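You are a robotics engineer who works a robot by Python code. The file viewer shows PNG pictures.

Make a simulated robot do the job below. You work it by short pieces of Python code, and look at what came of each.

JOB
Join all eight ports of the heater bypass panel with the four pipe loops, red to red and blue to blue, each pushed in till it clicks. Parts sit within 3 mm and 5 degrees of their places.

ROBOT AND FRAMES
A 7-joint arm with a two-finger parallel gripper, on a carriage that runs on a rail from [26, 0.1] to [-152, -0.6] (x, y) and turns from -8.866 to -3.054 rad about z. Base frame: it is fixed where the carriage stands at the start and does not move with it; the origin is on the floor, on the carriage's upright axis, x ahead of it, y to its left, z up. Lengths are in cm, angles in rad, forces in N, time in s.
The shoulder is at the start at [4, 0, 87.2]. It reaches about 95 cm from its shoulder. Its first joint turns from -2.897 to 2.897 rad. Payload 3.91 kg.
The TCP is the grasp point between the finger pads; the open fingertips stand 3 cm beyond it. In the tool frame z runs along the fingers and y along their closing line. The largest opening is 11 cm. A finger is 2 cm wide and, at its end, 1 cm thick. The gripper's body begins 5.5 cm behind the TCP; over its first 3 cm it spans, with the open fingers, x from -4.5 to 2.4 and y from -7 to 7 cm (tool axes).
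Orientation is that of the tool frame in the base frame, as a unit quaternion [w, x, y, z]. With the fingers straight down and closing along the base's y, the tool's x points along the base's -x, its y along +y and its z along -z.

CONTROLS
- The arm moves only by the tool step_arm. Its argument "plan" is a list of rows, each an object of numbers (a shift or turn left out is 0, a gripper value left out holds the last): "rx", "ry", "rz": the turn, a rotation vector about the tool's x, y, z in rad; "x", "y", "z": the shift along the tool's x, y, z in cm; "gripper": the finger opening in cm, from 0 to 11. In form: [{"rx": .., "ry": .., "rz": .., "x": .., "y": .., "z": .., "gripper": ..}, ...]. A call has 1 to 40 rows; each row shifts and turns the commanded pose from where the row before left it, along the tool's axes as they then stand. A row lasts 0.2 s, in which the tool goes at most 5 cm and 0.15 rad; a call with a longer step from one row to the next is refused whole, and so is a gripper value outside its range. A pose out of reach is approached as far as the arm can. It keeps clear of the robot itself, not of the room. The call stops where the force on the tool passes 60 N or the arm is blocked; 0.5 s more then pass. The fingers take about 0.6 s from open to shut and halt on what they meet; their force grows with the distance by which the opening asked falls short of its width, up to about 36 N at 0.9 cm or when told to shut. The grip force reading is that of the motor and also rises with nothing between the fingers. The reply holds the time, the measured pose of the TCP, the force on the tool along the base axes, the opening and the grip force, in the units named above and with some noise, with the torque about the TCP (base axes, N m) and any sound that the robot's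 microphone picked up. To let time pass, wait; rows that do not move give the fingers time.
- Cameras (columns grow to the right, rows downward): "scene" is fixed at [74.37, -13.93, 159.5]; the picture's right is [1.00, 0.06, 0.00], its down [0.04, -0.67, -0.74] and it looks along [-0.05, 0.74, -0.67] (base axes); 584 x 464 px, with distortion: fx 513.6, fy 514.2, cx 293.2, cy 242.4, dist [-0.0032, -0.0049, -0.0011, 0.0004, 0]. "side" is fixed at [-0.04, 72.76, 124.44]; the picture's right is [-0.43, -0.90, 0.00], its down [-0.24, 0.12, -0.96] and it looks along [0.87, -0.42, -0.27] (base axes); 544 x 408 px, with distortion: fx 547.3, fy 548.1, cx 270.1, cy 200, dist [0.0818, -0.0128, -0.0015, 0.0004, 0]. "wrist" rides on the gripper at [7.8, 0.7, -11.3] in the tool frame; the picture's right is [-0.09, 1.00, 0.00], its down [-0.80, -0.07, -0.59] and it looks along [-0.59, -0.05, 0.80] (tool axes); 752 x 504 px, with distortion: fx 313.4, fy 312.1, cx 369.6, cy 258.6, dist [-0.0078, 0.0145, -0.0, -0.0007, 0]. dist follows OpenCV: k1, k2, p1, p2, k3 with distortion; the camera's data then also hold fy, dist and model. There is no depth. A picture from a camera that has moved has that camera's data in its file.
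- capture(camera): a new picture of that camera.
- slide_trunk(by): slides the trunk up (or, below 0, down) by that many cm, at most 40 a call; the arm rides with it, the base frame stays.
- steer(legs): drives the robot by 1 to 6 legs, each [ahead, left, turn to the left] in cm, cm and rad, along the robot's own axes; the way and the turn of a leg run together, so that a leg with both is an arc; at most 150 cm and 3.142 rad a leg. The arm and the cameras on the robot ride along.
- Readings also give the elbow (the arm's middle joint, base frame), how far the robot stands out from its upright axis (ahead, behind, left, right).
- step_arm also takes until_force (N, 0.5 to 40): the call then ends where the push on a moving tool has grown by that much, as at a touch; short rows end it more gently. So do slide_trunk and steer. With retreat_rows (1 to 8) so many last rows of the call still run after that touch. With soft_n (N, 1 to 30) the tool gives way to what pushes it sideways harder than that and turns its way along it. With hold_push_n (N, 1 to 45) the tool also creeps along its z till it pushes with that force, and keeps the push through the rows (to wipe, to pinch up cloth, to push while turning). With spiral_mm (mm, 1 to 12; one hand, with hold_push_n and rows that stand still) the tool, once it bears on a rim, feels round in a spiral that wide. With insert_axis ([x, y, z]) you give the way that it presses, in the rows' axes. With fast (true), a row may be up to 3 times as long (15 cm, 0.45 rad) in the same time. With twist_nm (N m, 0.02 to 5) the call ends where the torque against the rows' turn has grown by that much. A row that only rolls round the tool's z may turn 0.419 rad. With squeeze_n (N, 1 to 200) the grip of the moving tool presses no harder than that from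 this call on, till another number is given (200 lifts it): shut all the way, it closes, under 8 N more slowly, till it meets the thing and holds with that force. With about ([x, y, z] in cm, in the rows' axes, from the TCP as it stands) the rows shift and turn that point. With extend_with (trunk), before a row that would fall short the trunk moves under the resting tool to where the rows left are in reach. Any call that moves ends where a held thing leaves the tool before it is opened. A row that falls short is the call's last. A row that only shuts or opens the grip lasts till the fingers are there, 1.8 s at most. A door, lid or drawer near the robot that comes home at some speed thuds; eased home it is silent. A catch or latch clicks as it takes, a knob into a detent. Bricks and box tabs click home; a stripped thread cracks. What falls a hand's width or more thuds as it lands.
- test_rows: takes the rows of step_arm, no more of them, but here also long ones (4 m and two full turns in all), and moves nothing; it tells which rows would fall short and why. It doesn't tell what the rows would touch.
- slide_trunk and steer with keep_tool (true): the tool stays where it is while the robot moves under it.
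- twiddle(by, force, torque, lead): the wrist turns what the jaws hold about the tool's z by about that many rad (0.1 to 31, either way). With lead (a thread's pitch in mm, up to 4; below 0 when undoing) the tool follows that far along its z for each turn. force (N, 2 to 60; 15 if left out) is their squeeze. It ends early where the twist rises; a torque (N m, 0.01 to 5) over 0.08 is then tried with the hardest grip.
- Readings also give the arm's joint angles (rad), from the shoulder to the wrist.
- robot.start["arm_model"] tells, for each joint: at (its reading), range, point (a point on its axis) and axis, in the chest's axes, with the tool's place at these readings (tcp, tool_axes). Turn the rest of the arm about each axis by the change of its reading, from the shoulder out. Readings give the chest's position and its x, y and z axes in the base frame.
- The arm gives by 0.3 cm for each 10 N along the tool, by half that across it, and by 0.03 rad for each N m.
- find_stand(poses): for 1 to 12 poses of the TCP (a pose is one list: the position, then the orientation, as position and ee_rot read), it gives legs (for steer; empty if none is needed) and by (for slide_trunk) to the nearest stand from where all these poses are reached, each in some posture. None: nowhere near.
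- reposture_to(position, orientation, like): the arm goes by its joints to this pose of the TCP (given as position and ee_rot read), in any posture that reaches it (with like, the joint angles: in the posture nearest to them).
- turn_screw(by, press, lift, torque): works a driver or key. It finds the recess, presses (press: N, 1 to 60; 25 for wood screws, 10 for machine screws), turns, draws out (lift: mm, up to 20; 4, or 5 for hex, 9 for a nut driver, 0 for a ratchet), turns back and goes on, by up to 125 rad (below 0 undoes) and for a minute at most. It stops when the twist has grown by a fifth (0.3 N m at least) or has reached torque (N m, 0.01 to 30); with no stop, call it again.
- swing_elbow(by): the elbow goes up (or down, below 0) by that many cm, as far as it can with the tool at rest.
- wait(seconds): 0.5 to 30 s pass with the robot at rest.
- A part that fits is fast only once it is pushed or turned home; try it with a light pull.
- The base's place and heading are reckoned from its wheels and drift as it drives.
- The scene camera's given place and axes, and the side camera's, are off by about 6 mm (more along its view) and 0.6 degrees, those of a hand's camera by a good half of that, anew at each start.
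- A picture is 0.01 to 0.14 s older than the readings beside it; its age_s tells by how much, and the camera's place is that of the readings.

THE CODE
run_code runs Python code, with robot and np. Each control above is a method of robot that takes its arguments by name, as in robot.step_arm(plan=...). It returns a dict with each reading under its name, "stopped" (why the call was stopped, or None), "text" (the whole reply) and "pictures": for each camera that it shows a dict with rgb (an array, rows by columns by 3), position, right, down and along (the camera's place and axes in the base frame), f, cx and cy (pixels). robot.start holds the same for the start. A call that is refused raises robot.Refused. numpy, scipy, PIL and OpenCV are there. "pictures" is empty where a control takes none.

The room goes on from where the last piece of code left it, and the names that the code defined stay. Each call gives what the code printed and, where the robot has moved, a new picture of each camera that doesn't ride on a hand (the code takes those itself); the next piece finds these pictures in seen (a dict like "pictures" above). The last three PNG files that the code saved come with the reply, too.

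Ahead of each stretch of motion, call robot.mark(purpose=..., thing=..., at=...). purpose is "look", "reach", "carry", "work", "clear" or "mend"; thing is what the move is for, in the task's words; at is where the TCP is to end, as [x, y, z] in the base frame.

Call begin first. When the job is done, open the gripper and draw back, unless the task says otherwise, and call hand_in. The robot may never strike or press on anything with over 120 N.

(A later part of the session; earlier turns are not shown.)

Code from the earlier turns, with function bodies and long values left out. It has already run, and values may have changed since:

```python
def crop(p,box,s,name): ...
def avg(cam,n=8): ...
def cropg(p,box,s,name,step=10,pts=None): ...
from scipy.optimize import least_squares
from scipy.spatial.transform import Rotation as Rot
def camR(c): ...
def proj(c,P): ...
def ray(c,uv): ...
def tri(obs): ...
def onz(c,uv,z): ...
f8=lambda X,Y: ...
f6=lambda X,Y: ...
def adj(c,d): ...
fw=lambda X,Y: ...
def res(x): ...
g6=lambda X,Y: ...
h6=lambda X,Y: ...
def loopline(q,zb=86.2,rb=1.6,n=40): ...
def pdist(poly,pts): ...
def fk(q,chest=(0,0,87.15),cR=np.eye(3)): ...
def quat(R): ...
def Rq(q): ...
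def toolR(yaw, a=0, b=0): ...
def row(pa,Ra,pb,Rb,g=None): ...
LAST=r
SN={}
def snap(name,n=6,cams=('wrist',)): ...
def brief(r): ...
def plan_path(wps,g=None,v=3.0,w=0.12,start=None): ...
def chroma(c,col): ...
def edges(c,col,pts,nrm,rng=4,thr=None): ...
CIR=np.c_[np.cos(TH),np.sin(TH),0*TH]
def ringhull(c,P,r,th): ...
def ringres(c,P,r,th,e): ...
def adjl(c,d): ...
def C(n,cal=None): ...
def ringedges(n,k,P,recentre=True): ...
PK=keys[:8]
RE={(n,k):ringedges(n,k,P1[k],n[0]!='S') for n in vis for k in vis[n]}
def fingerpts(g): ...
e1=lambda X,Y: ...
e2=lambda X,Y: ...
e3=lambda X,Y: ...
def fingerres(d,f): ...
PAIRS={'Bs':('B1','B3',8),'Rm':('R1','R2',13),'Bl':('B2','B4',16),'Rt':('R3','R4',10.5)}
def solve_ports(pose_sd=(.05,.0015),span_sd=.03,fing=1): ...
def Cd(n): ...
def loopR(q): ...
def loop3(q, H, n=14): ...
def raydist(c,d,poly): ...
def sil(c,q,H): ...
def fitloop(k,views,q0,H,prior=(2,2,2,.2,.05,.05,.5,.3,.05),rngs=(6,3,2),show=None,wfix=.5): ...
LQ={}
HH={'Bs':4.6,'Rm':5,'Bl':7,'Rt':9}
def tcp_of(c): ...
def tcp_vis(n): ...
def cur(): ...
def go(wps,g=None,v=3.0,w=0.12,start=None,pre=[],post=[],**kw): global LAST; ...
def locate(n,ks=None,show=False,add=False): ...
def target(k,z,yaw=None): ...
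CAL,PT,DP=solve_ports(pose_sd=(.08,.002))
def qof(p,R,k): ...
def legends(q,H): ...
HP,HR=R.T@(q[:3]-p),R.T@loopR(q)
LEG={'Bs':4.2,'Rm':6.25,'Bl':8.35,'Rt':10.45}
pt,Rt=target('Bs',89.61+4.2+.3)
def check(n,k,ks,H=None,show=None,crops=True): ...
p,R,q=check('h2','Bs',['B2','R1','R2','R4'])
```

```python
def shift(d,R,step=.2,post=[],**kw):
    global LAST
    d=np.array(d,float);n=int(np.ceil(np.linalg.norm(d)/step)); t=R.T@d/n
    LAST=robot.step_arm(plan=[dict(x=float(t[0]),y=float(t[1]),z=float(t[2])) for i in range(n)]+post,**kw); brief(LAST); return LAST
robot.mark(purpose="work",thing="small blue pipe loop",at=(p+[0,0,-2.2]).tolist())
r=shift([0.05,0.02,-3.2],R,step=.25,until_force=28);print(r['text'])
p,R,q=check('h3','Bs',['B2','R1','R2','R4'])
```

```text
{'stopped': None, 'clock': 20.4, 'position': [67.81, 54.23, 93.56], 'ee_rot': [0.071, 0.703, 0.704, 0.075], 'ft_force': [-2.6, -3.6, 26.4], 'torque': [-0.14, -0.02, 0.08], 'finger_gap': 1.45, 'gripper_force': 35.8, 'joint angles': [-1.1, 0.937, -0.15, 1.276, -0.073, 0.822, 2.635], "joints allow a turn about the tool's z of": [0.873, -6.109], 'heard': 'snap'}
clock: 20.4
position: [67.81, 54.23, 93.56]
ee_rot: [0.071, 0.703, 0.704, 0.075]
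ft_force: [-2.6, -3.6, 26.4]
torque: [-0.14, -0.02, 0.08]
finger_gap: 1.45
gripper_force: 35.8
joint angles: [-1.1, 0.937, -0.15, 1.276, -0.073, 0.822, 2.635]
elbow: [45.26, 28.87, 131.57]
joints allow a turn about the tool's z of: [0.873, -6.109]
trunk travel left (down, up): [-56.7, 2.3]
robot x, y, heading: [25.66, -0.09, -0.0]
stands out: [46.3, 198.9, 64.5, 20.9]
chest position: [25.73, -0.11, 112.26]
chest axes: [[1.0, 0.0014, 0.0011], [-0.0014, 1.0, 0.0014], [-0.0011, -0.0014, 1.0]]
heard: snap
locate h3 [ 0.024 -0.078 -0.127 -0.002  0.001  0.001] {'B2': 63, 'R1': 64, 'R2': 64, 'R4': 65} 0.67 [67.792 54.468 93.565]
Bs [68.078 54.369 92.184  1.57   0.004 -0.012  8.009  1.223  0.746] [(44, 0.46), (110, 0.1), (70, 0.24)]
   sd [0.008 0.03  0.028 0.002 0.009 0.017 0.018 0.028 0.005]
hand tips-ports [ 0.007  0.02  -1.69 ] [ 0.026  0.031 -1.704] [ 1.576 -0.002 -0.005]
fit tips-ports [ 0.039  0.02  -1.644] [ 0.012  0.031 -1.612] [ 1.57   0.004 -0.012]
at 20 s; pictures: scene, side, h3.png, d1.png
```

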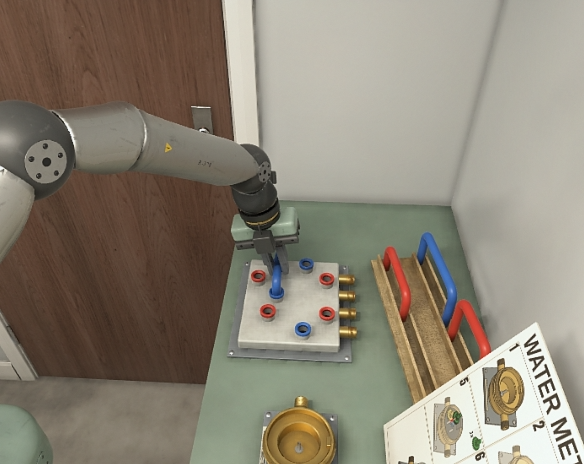

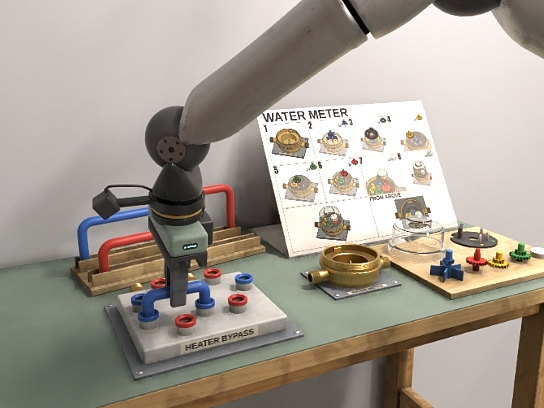

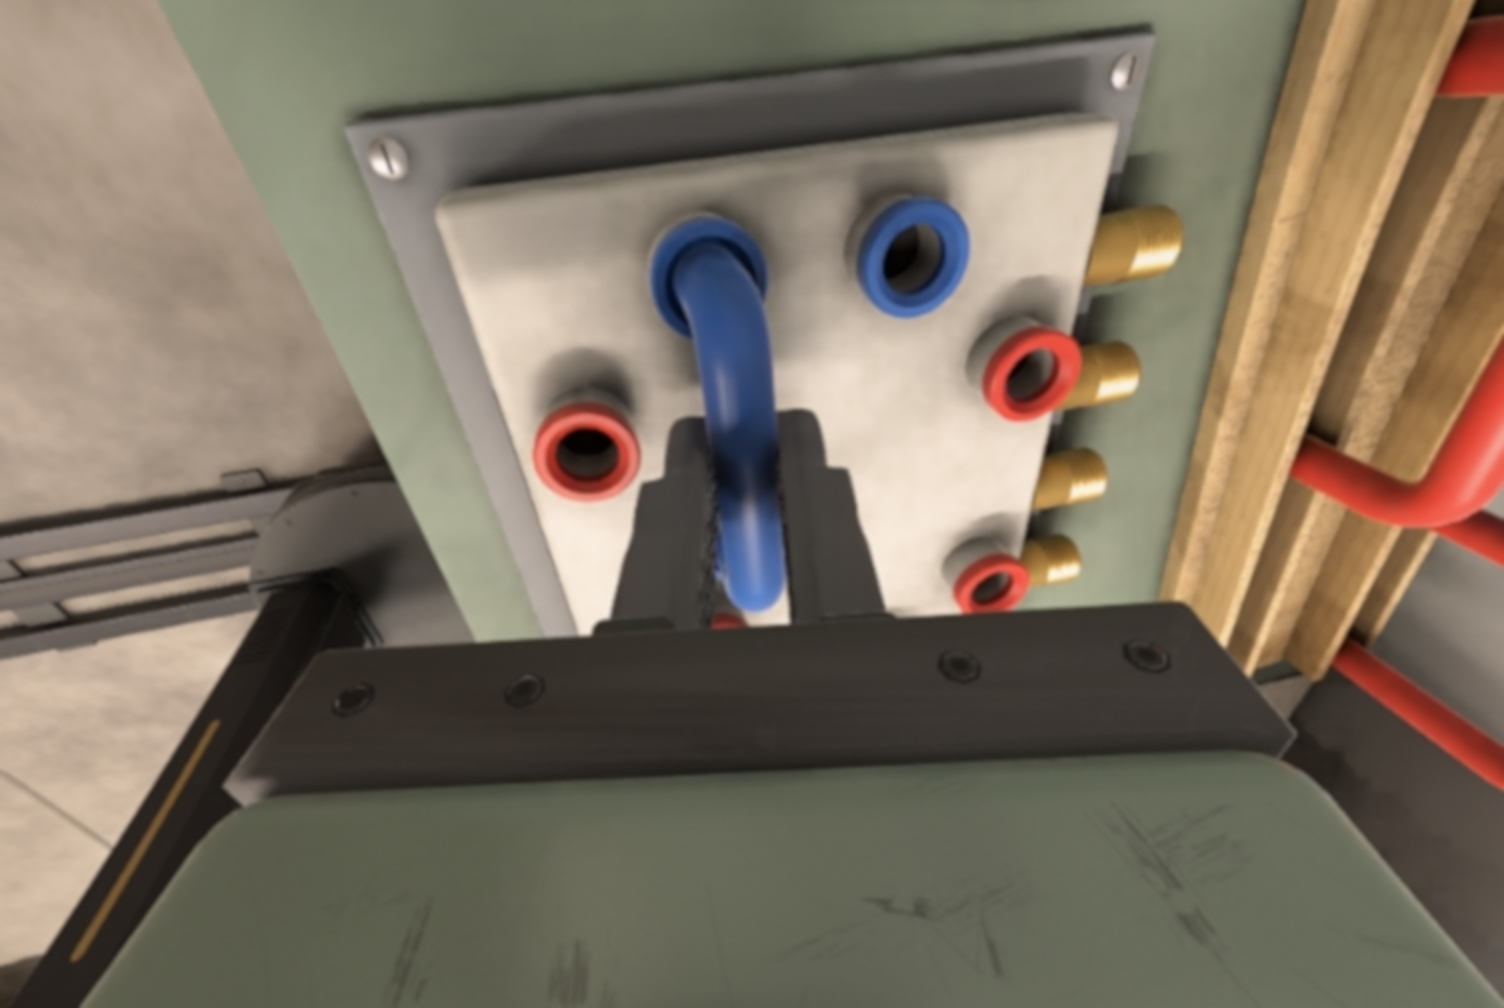

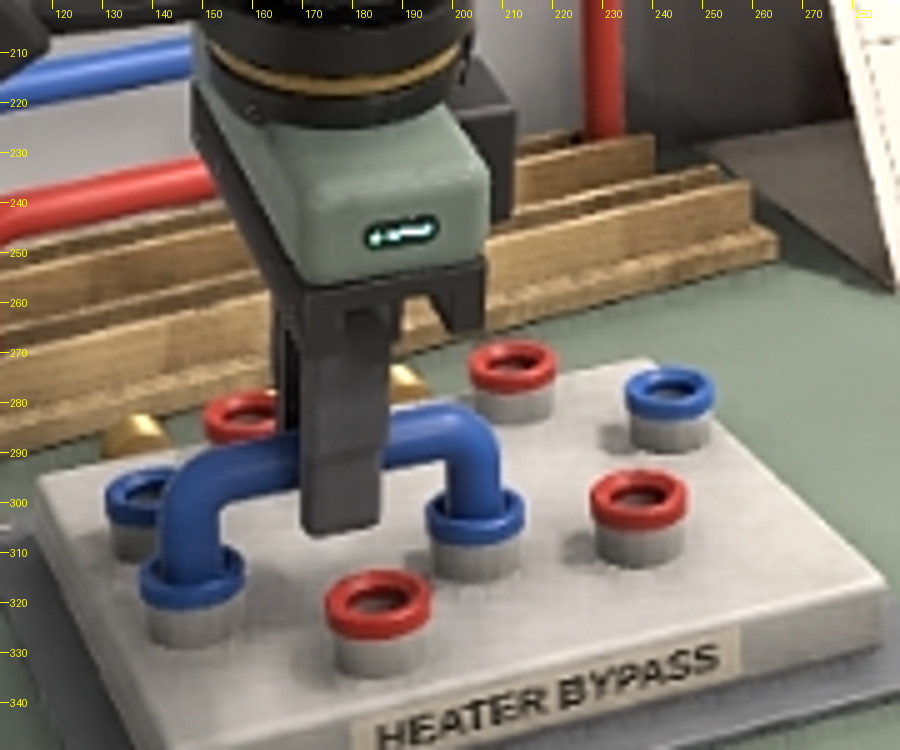

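```python
robot.mark(purpose="work",thing="small blue pipe loop",at=p.tolist())
r=shift([0,0,.6],R,step=.3)
fz=r['ft_force'][2]
if fz>-4:
    r=shift([0,0,(fz+7)*.043],R,step=.3,post=[{},{}])
p,R,q=check('h4','Bs',['B2','R1','R2','R4'],crops=False)
```

```text
{'stopped': None, 'clock': 21.0, 'position': [67.81, 54.23, 93.56], 'ee_rot': [0.072, 0.703, 0.704, 0.075], 'ft_force': [0.4, -2.3, 13.1], 'torque': [0.02, -0.14, 0.07], 'finger_gap': 1.45, 'gripper_force': 36.2, 'joint angles': [-1.101, 0.934, -0.152, 1.281, -0.073, 0.819, 2.637], "joints allow a turn about the tool's z of": [0.873, -6.109]}
{'stopped': None, 'clock': 22.1, 'position': [67.82, 54.23, 93.56], 'ee_rot': [0.071, 0.702, 0.704, 0.074], 'ft_force': [0.4, 3.2, -4.5], 'mean force': [0.23, 2.93, -4.86], 'torque': [0.12, -0.12, 0.04], 'finger_gap': 1.45, 'gripper_force': 35.4, 'joint angles': [-1.1, 0.93, -0.15, 1.285, -0.07, 0.82, 2.632], "joints allow a turn about the tool's z of": [0.873, -6.109]}
locate h4 [ 0.147  0.079  0.048 -0.003  0.002 -0.001] {'B2': 62, 'R1': 65, 'R2': 65, 'R4': 65} 0.63 [67.798 54.474 93.57 ]
Bs [68.084 54.363 92.183  1.571  0.002 -0.003  8.008  1.224  0.745] [(43, 0.5), (110, 0.1), (69, 0.22)]
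   sd [0.008 0.031 0.028 0.003 0.01  0.02  0.018 0.029 0.005]
hand tips-ports [ 0.002  0.015 -1.694] [ 0.02   0.026 -1.691] [ 1.576  0.    -0.003]
fit tips-ports [ 0.009  0.024 -1.636] [-0.016  0.034 -1.622] [ 1.571  0.002 -0.003]
at 22 s; pictures: scene, side, h4.png
```

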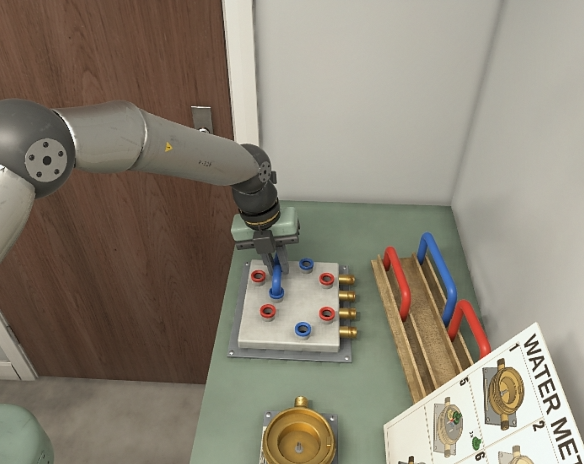

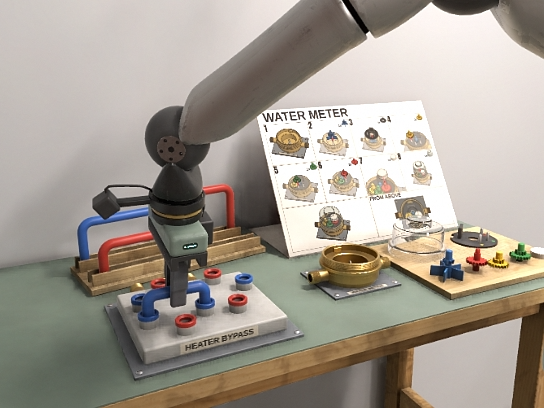

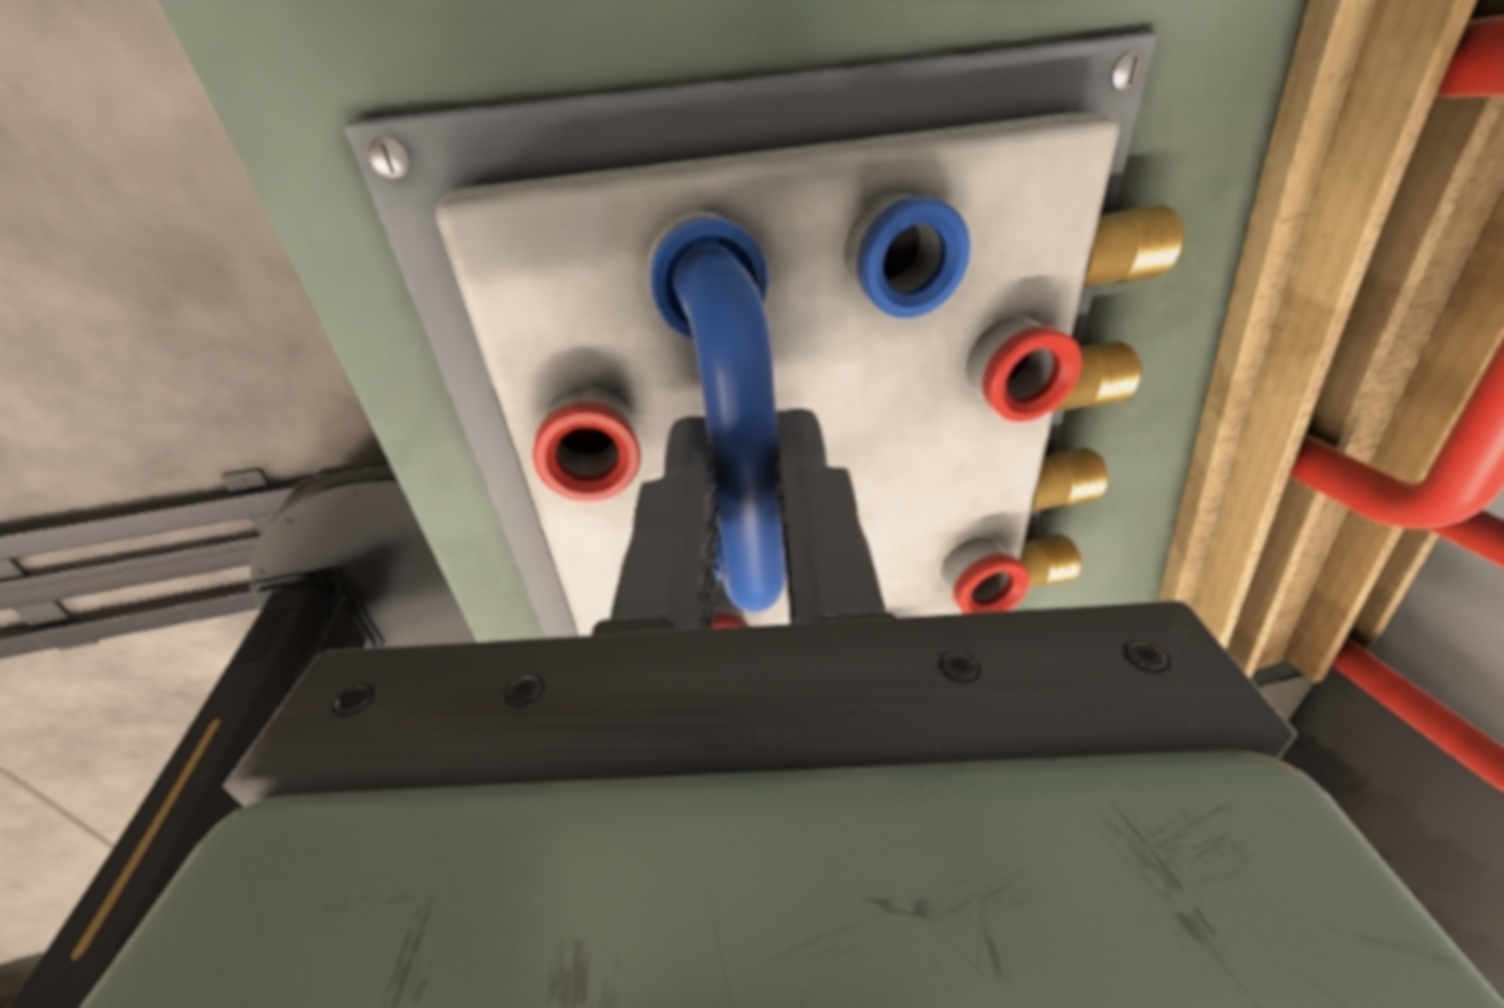

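```python
SH=np.array([29.8,0,112.2])
for k in ['Rt','Bl','Rm']:
    LQ[k]=fitloop(k,['a3','a2','a1','a0','g1','h1','SC','SD'],LQ[k],HH[k])
GD=1.6
q=LQ['Rm'];Rg=toolR(q[3],0.42,0.15);pg=q[:3]-GD*Rg[:,2];print(pg,np.linalg.norm(pg-20.5*Rg[:,2]-SH))
print(robot.test_rows(plan=plan_path([(pg+[0,0,3.5],Rg),(pg,Rg),(pg+[0,0,7],Rg)]))['text'])
robot.mark(purpose="clear",thing="small blue pipe loop",at=(p+[0,0,3.5]).tolist())
go([(p+[-.3,0,3.3],R)],v=1.8,start=(p,R),pre=[{'gripper':3.0}])
robot.mark(purpose="reach",thing="long red pipe loop",at=pg.tolist())
pa=pg-3.2*Rg[:,2]
go([([78,54,99],toolR(1.66,.33,.08)),(pa,Rg)],g=3.6,v=2.8)
snap('b1');p,R=locate('b1',['B2','B3','R2','R4'])
print(R.T@(q[:3]-p),R.T@loopR(q))
q1=fitloop('Rm',['b1'],q,5,prior=(.3,.3,.3,.01,.01,.01,.01,.01,.01));print(R.T@(q1[:3]-p))
```

```text
Rt [100.033  38.609  96.848   1.731   0.008  -0.003  10.522   1.943   0.711] [(20, 0.2), (36, 0.19), (74, 0.23), (98, 0.09), (138, 0.11)]
   sd [0.03  0.032 0.022 0.004 0.005 0.006 0.034 0.093 0.008]
Bl [97.477 54.887 94.661  1.732  0.002  0.008 16.043  1.874  0.723] [(83, 0.18), (128, 0.18), (93, 0.25), (72, 0.22), (42, 0.14), (12, 0.06), (125, 0.13), (124, 0.06)]
   sd [0.019 0.012 0.014 0.002 0.002 0.005 0.017 0.032 0.003]
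Rm [90.22  54.248 92.625  1.73   0.005 -0.004 12.962  1.852  0.738] [(100, 0.2), (116, 0.18), (104, 0.19), (57, 0.24), (45, 0.31), (98, 0.13), (114, 0.1), (135, 0.06)]
   sd [0.014 0.015 0.015 0.002 0.003 0.005 0.022 0.029 0.003]
[89.621 53.91  94.069] 71.95110765454567
every row is in reach
{'stopped': None, 'clock': 24.0, 'position': [67.21, 54.38, 96.97], 'ee_rot': [0.072, 0.706, 0.701, 0.074], 'ft_force': [1.1, -0.4, -0.5], 'torque': [0.0, -0.01, -0.01], 'finger_gap': 2.98, 'gripper_force': 0.0, 'joint angles': [-1.112, 0.878, -0.159, 1.283, -0.066, 0.876, 2.637], "joints allow a turn about the tool's z of": [0.873, -6.109]}
  err [-0.223 -0.047  0.09 ] [ 0.004  0.    -0.007]
{'stopped': None, 'clock': 26.5, 'position': [88.82, 53.09, 97.1], 'ee_rot': [0.077, 0.619, 0.754, 0.203], 'ft_force': [-0.4, -0.3, -0.1], 'torque': [-0.03, 0.0, -0.03], 'finger_gap': 3.55, 'gripper_force': 0.2, 'joint angles': [-0.787, 1.122, -0.075, 0.824, -0.054, 0.77, 2.176], "joints allow a turn about the tool's z of": [1.047, -5.585]}
  err [0.375 0.002 0.127] [-0.002  0.005  0.004]
locate b1 [ 0.011  0.173 -0.006 -0.002  0.001 -0.003] {'R2': 74, 'R4': 43} 0.53 [88.773 53.199 97.163]
[ 0.088 -0.367  4.863] [[ 0.988  0.065  0.139]
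 [ 0.004 -0.917  0.4  ]
 [ 0.153 -0.395 -0.906]]
Rm [90.192 54.249 92.621  1.731  0.001  0.    12.962  1.852  0.749] [(94, 0.19)]
   sd [0.02  0.027 0.054 0.003 0.007 0.006 0.01  0.01  0.005]
[ 0.094 -0.394  4.856]
at 27 s; pictures: scene, side, b1.png
```

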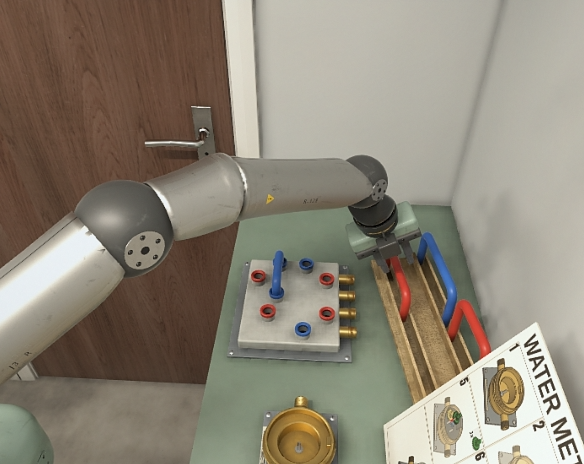

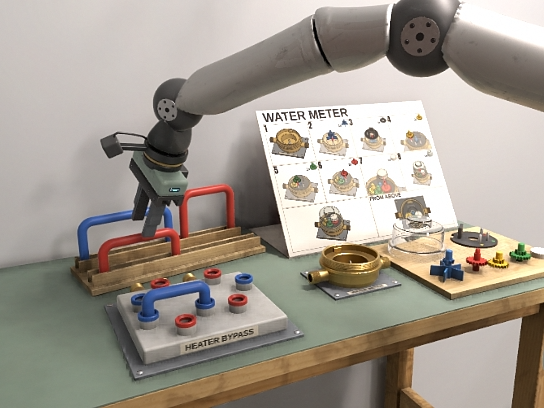

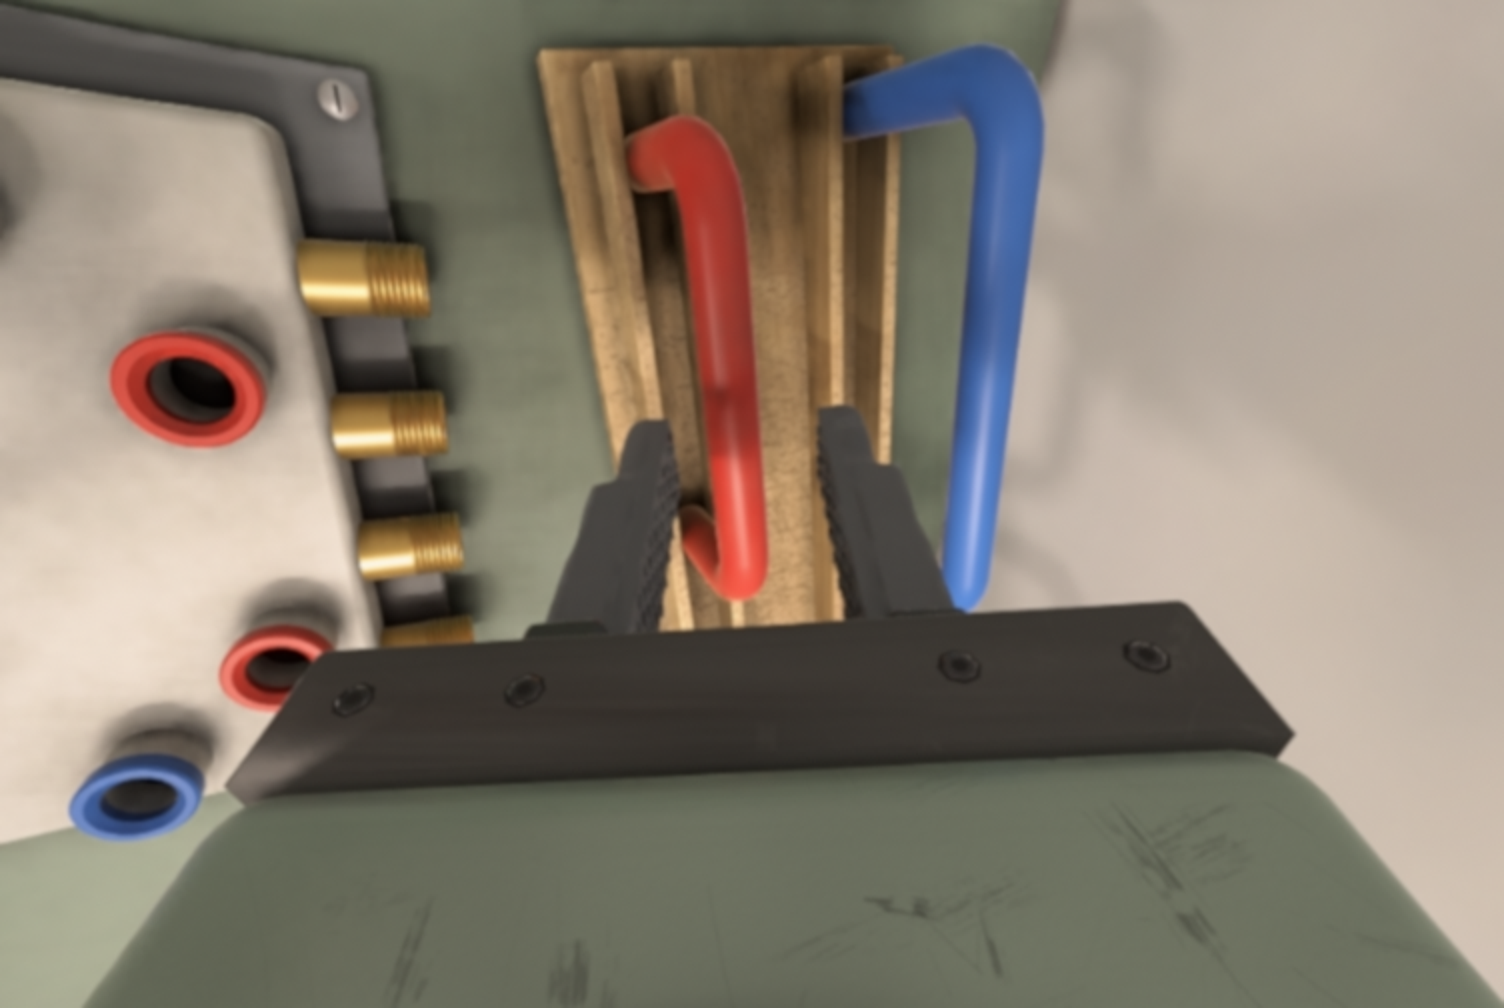

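```python
go([(pg,Rg)],v=1.0,start=(p,R))
snap('b2');p,R=locate('b2',['B2','B3','R2','R4','B4'])
q1=fitloop('Rm',['b2'],q,5,prior=(.3,.3,.3,.01,.01,.01,.01,.01,.01));e=R.T@(q1[:3]-p);print(e,R.T@loopR(q))
if abs(e[1])<.3:
    LAST=robot.step_arm(plan=([{'y':float(e[1]),'gripper':0},{},{}] if abs(e[1])>.1 else [{'gripper':0}]));brief(LAST)
snap('g2',cams=('wrist','side','scene'))
p,R=locate('g2',['B2','B3','R2','R4','B4'])
q=fitloop('Rm',['g2','g2_side','g2_scene'],LQ['Rm'],5,prior=(.3,.3,.1,.05,.02,.05,.02,.03,.01))
HP,HR=R.T@(q[:3]-p),R.T@loopR(q);print(HP,HR)
```

```text
{'stopped': None, 'clock': 27.7, 'position': [89.4, 53.82, 93.89], 'ee_rot': [0.08, 0.621, 0.752, 0.207], 'ft_force': [0.6, 0.2, 0.4], 'torque': [-0.04, 0.03, 0.01], 'finger_gap': 3.55, 'gripper_force': 0.1, 'joint angles': [-0.789, 1.203, -0.082, 0.754, -0.051, 0.75, 2.189], "joints allow a turn about the tool's z of": [0.873, -5.585]}
  err [-0.182 -0.029 -0.234] [ 0.003 -0.002 -0.002]
locate b2 [-0.023  0.043 -0.088  0.     0.001 -0.003] {'R2': 44, 'R4': 28, 'B4': 26} 0.51 [89.425 53.943 93.861]
Rm [90.152 54.237 92.737  1.732 -0.003 -0.008 12.962  1.851  0.748] [(57, 0.22)]
   sd [0.043 0.025 0.106 0.003 0.006 0.008 0.01  0.01  0.007]
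[-0.032  0.238  1.349] [[ 0.987  0.06   0.147]
 [-0.005 -0.914  0.405]
 [ 0.159 -0.401 -0.902]]
{'stopped': None, 'clock': 28.4, 'position': [89.69, 53.91, 93.96], 'ee_rot': [0.079, 0.621, 0.752, 0.207], 'ft_force': [-0.8, -1.0, 1.1], 'mean force': [-0.39, 0.08, 0.1], 'torque': [-0.03, 0.04, 0.01], 'finger_gap': 1.46, 'gripper_force': 36.1, 'joint angles': [-0.787, 1.213, -0.08, 0.733, -0.051, 0.764, 2.187], "joints allow a turn about the tool's z of": [0.873, -5.585]}
locate g2 [ 0.043  0.048  0.02  -0.     0.001 -0.001] {'R2': 41, 'R4': 29, 'B4': 24} 0.5 [89.566 54.031 93.967]
Rm [90.111 54.309 92.679  1.733  0.001 -0.031 12.971  1.843  0.752] [(47, 0.21), (110, 0.11), (65, 0.09)]
   sd [0.012 0.025 0.025 0.003 0.007 0.008 0.018 0.028 0.005]
[-0.029  0.003  1.426] [[ 0.988  0.053  0.143]
 [-0.005 -0.925  0.38 ]
 [ 0.153 -0.376 -0.914]]
at 28 s; pictures: scene, side, b2.png, g2.png
```

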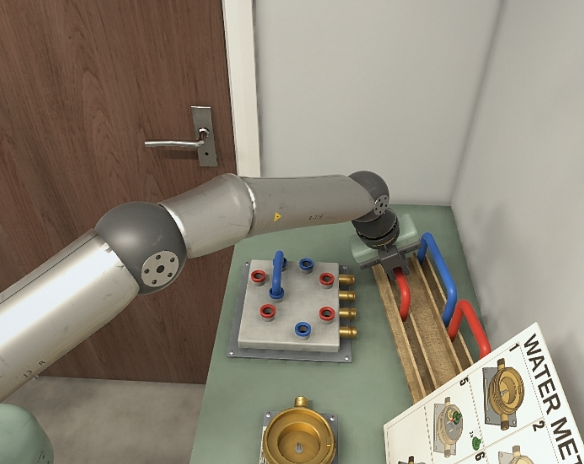

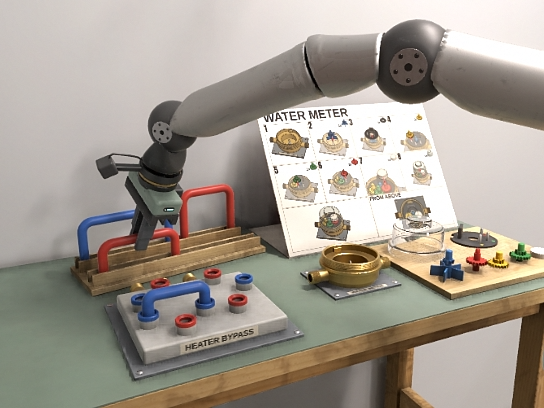

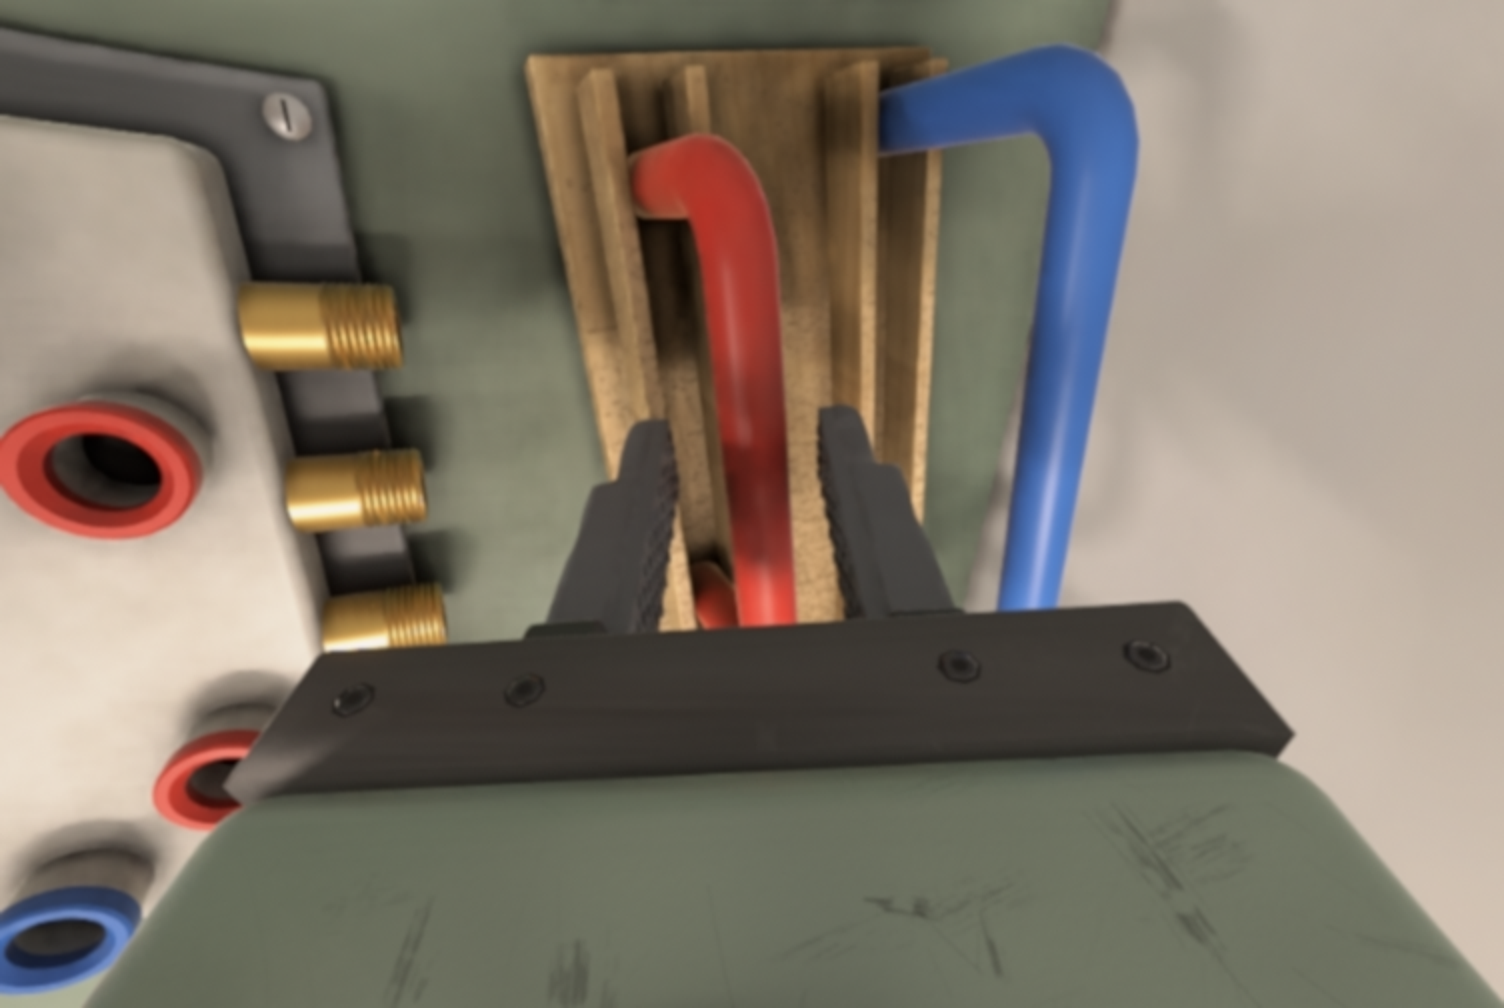

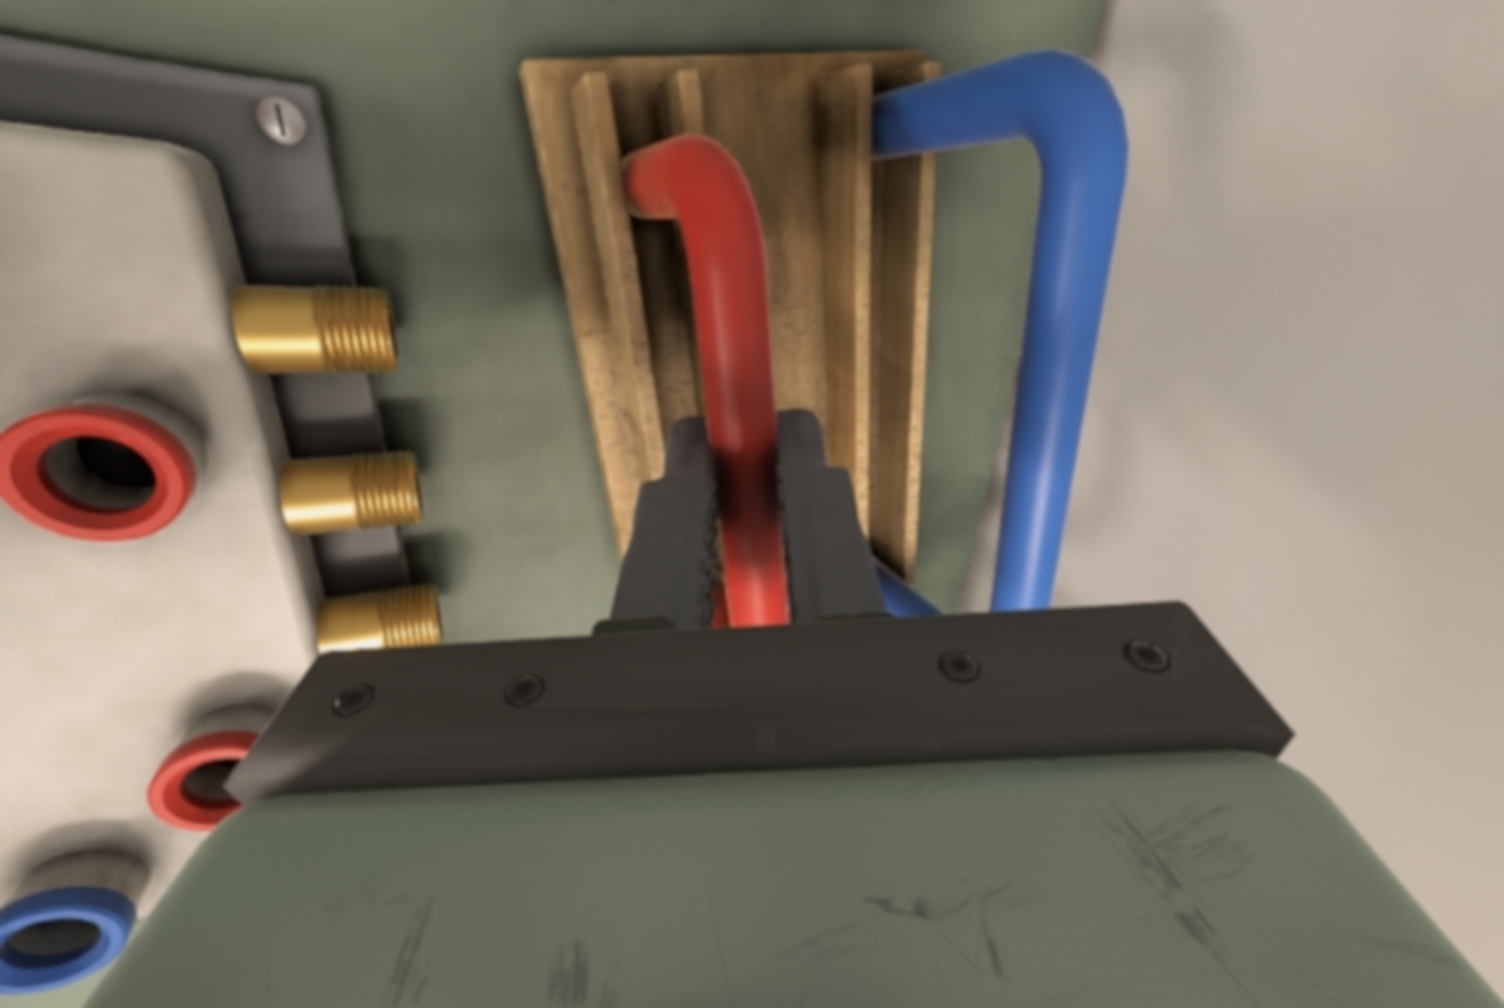

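```python
def lp(x,y,z,yaw):
    R=Rot.from_euler('z',yaw).as_matrix()@HR.T; return np.array([x,y,z])-R@HP,R
LEG={'Bs':4.2,'Rm':6.3,'Bl':8.35,'Rt':10.45}
pt,Rt=target('Rm',89.61+6.3+1.7)
robot.mark(purpose="carry",thing="long red pipe loop",at=pt.tolist())
go([(p+[-.05,0,3.2],R),lp(86.5,54.3,99.6,1.98),lp(73.3,54.3,100.6,3.03),target('Rm',99.4),(pt,Rt)],v=2.0,w=.11,start=(p,R))
p,R,q=check('i1','Rm',['B2','B4','R3','R4','B1','B3'],show=0)
cropg(SN['i1_side'],(125,220,245,340),8,'d1.png',10,proj(C('i1_side'),legends(q,6.3)))
```

```text
{'stopped': None, 'clock': 32.9, 'position': [70.94, 53.72, 98.73], 'ee_rot': [-0.075, -0.013, 0.978, 0.193], 'ft_force': [-0.8, -0.5, -0.2], 'torque': [0.0, 0.01, 0.03], 'finger_gap': 1.46, 'gripper_force': 35.8, 'joint angles': [-0.492, 0.939, 0.557, 1.274, -0.084, 0.826, 0.829], "joints allow a turn about the tool's z of": [2.618, -4.363]}
  err [-0.038 -0.007 -0.177] [ 0.    -0.001 -0.002]
locate i1 [ 0.116  0.008 -0.076 -0.001  0.001 -0.002] {'B4': 74, 'R3': 74, 'R4': 56, 'B3': 58} 0.44 [70.929 53.93  98.867]
Rm [70.764 54.487 97.503  3.142 -0.003 -0.009 12.968  1.85   0.749] [(56, 0.39), (79, 0.11), (110, 0.12)]
   sd [0.024 0.014 0.033 0.003 0.007 0.007 0.018 0.028 0.005]
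hand tips-ports [-0.032  0.166  1.632] [-0.023  0.143  1.665] [ 3.142  0.003 -0.001]
fit tips-ports [-0.05   0.225  1.614] [-0.041  0.21   1.569] [ 3.142 -0.003 -0.009]
at 33 s; pictures: scene, side, i1.png, fit_Rm.png, d1.png
```

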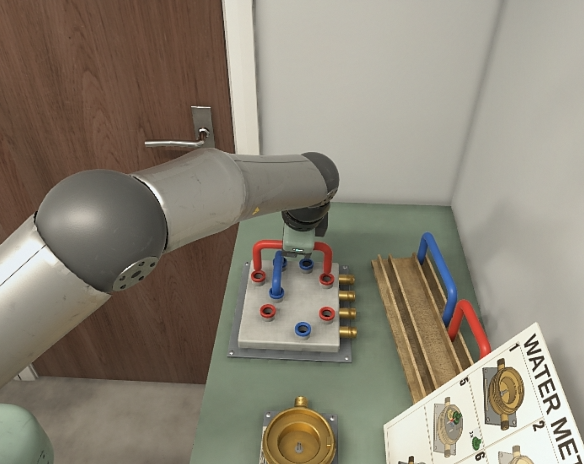

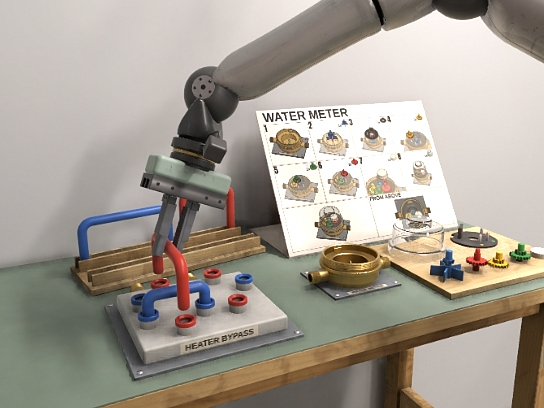

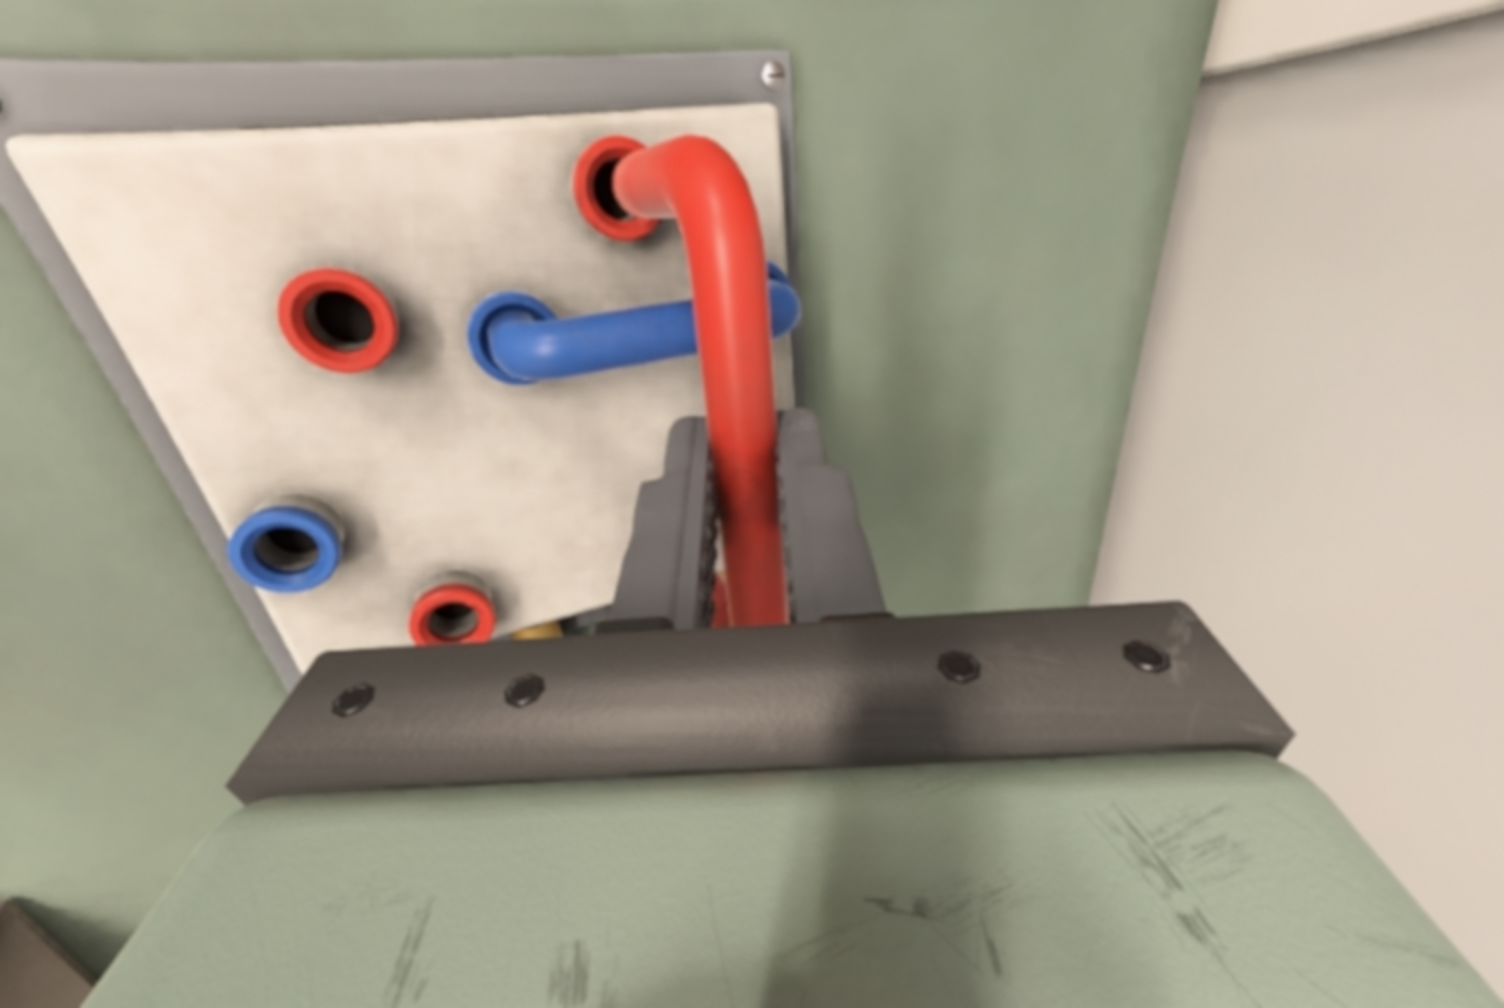

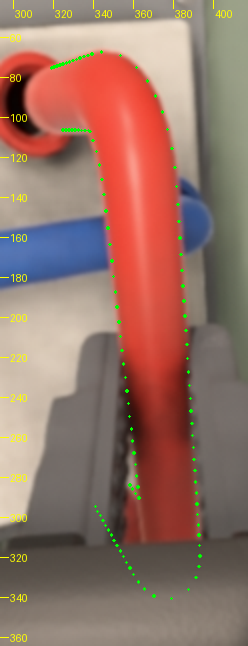

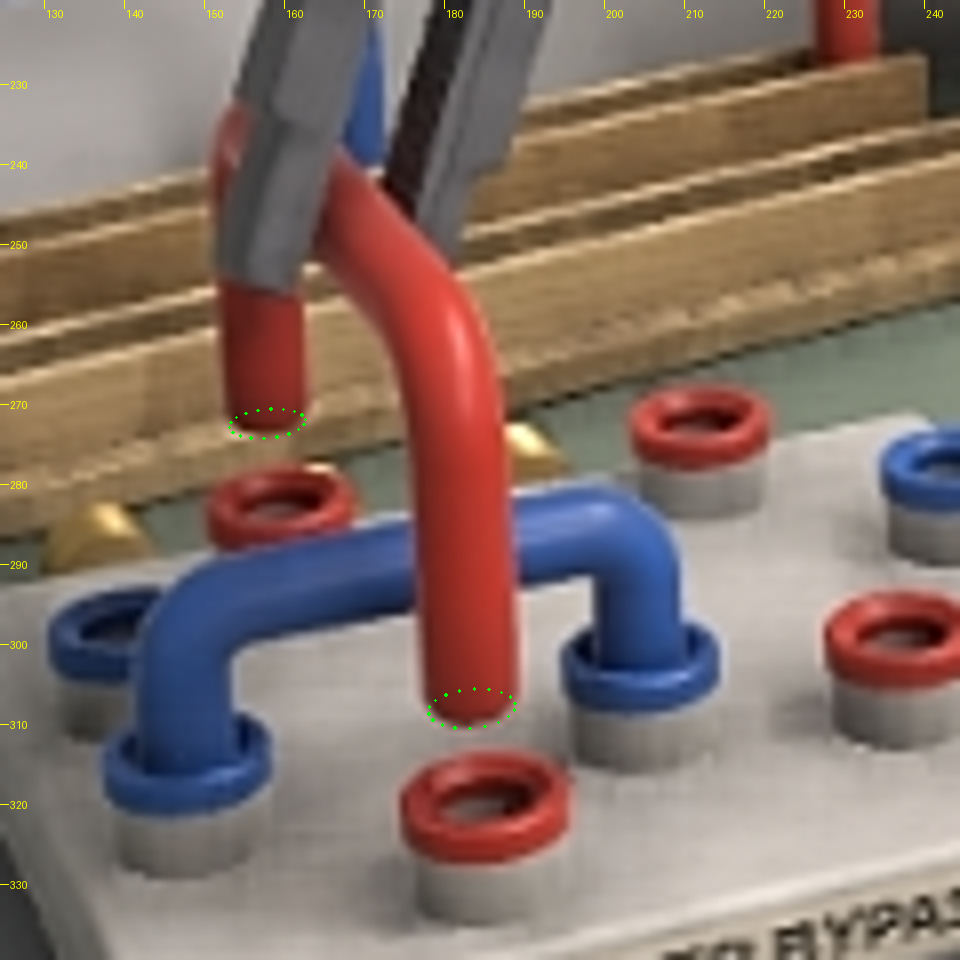

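```python
LEG['Rm']=6.22
HP,HR=R.T@(q[:3]-p),R.T@loopR(q)
pt,Rt=target('Rm',89.61+LEG['Rm']+.25)
robot.mark(purpose="carry",thing="long red pipe loop",at=pt.tolist())
go([(pt,Rt)],v=.7,start=(p,R))
p,R,q=check('i2','Rm',['B4','R3','R4','B3'])
```

```text
{'stopped': None, 'clock': 33.8, 'position': [71.09, 53.62, 97.32], 'ee_rot': [-0.075, -0.013, 0.979, 0.189], 'ft_force': [0.8, -0.3, 0.2], 'torque': [0.02, 0.01, 0.01], 'finger_gap': 1.46, 'gripper_force': 36.3, 'joint angles': [-0.485, 0.965, 0.567, 1.274, -0.113, 0.813, 0.84], "joints allow a turn about the tool's z of": [2.618, -4.363]}
  err [ 0.147 -0.081 -0.151] [ 0.     0.005 -0.001]
locate i2 [-0.004  0.034 -0.094 -0.002 -0.    -0.002] {'B4': 74, 'R3': 74, 'R4': 39, 'B3': 58} 0.48 [71.106 53.728 97.374]
Rm [70.938 54.267 96.018  3.141 -0.003 -0.    12.968  1.852  0.749] [(52, 0.43), (72, 0.1), (106, 0.12)]
   sd [0.025 0.015 0.038 0.003 0.008 0.008 0.018 0.028 0.005]
hand tips-ports [ 0.129 -0.042  0.194] [ 0.138 -0.065  0.151] [ 3.142 -0.003  0.   ]
fit tips-ports [ 0.127 -0.039  0.206] [ 0.136 -0.072  0.165] [ 3.141 -0.003 -0.   ]
at 34 s; pictures: scene, side, i2.png, d1.png
```

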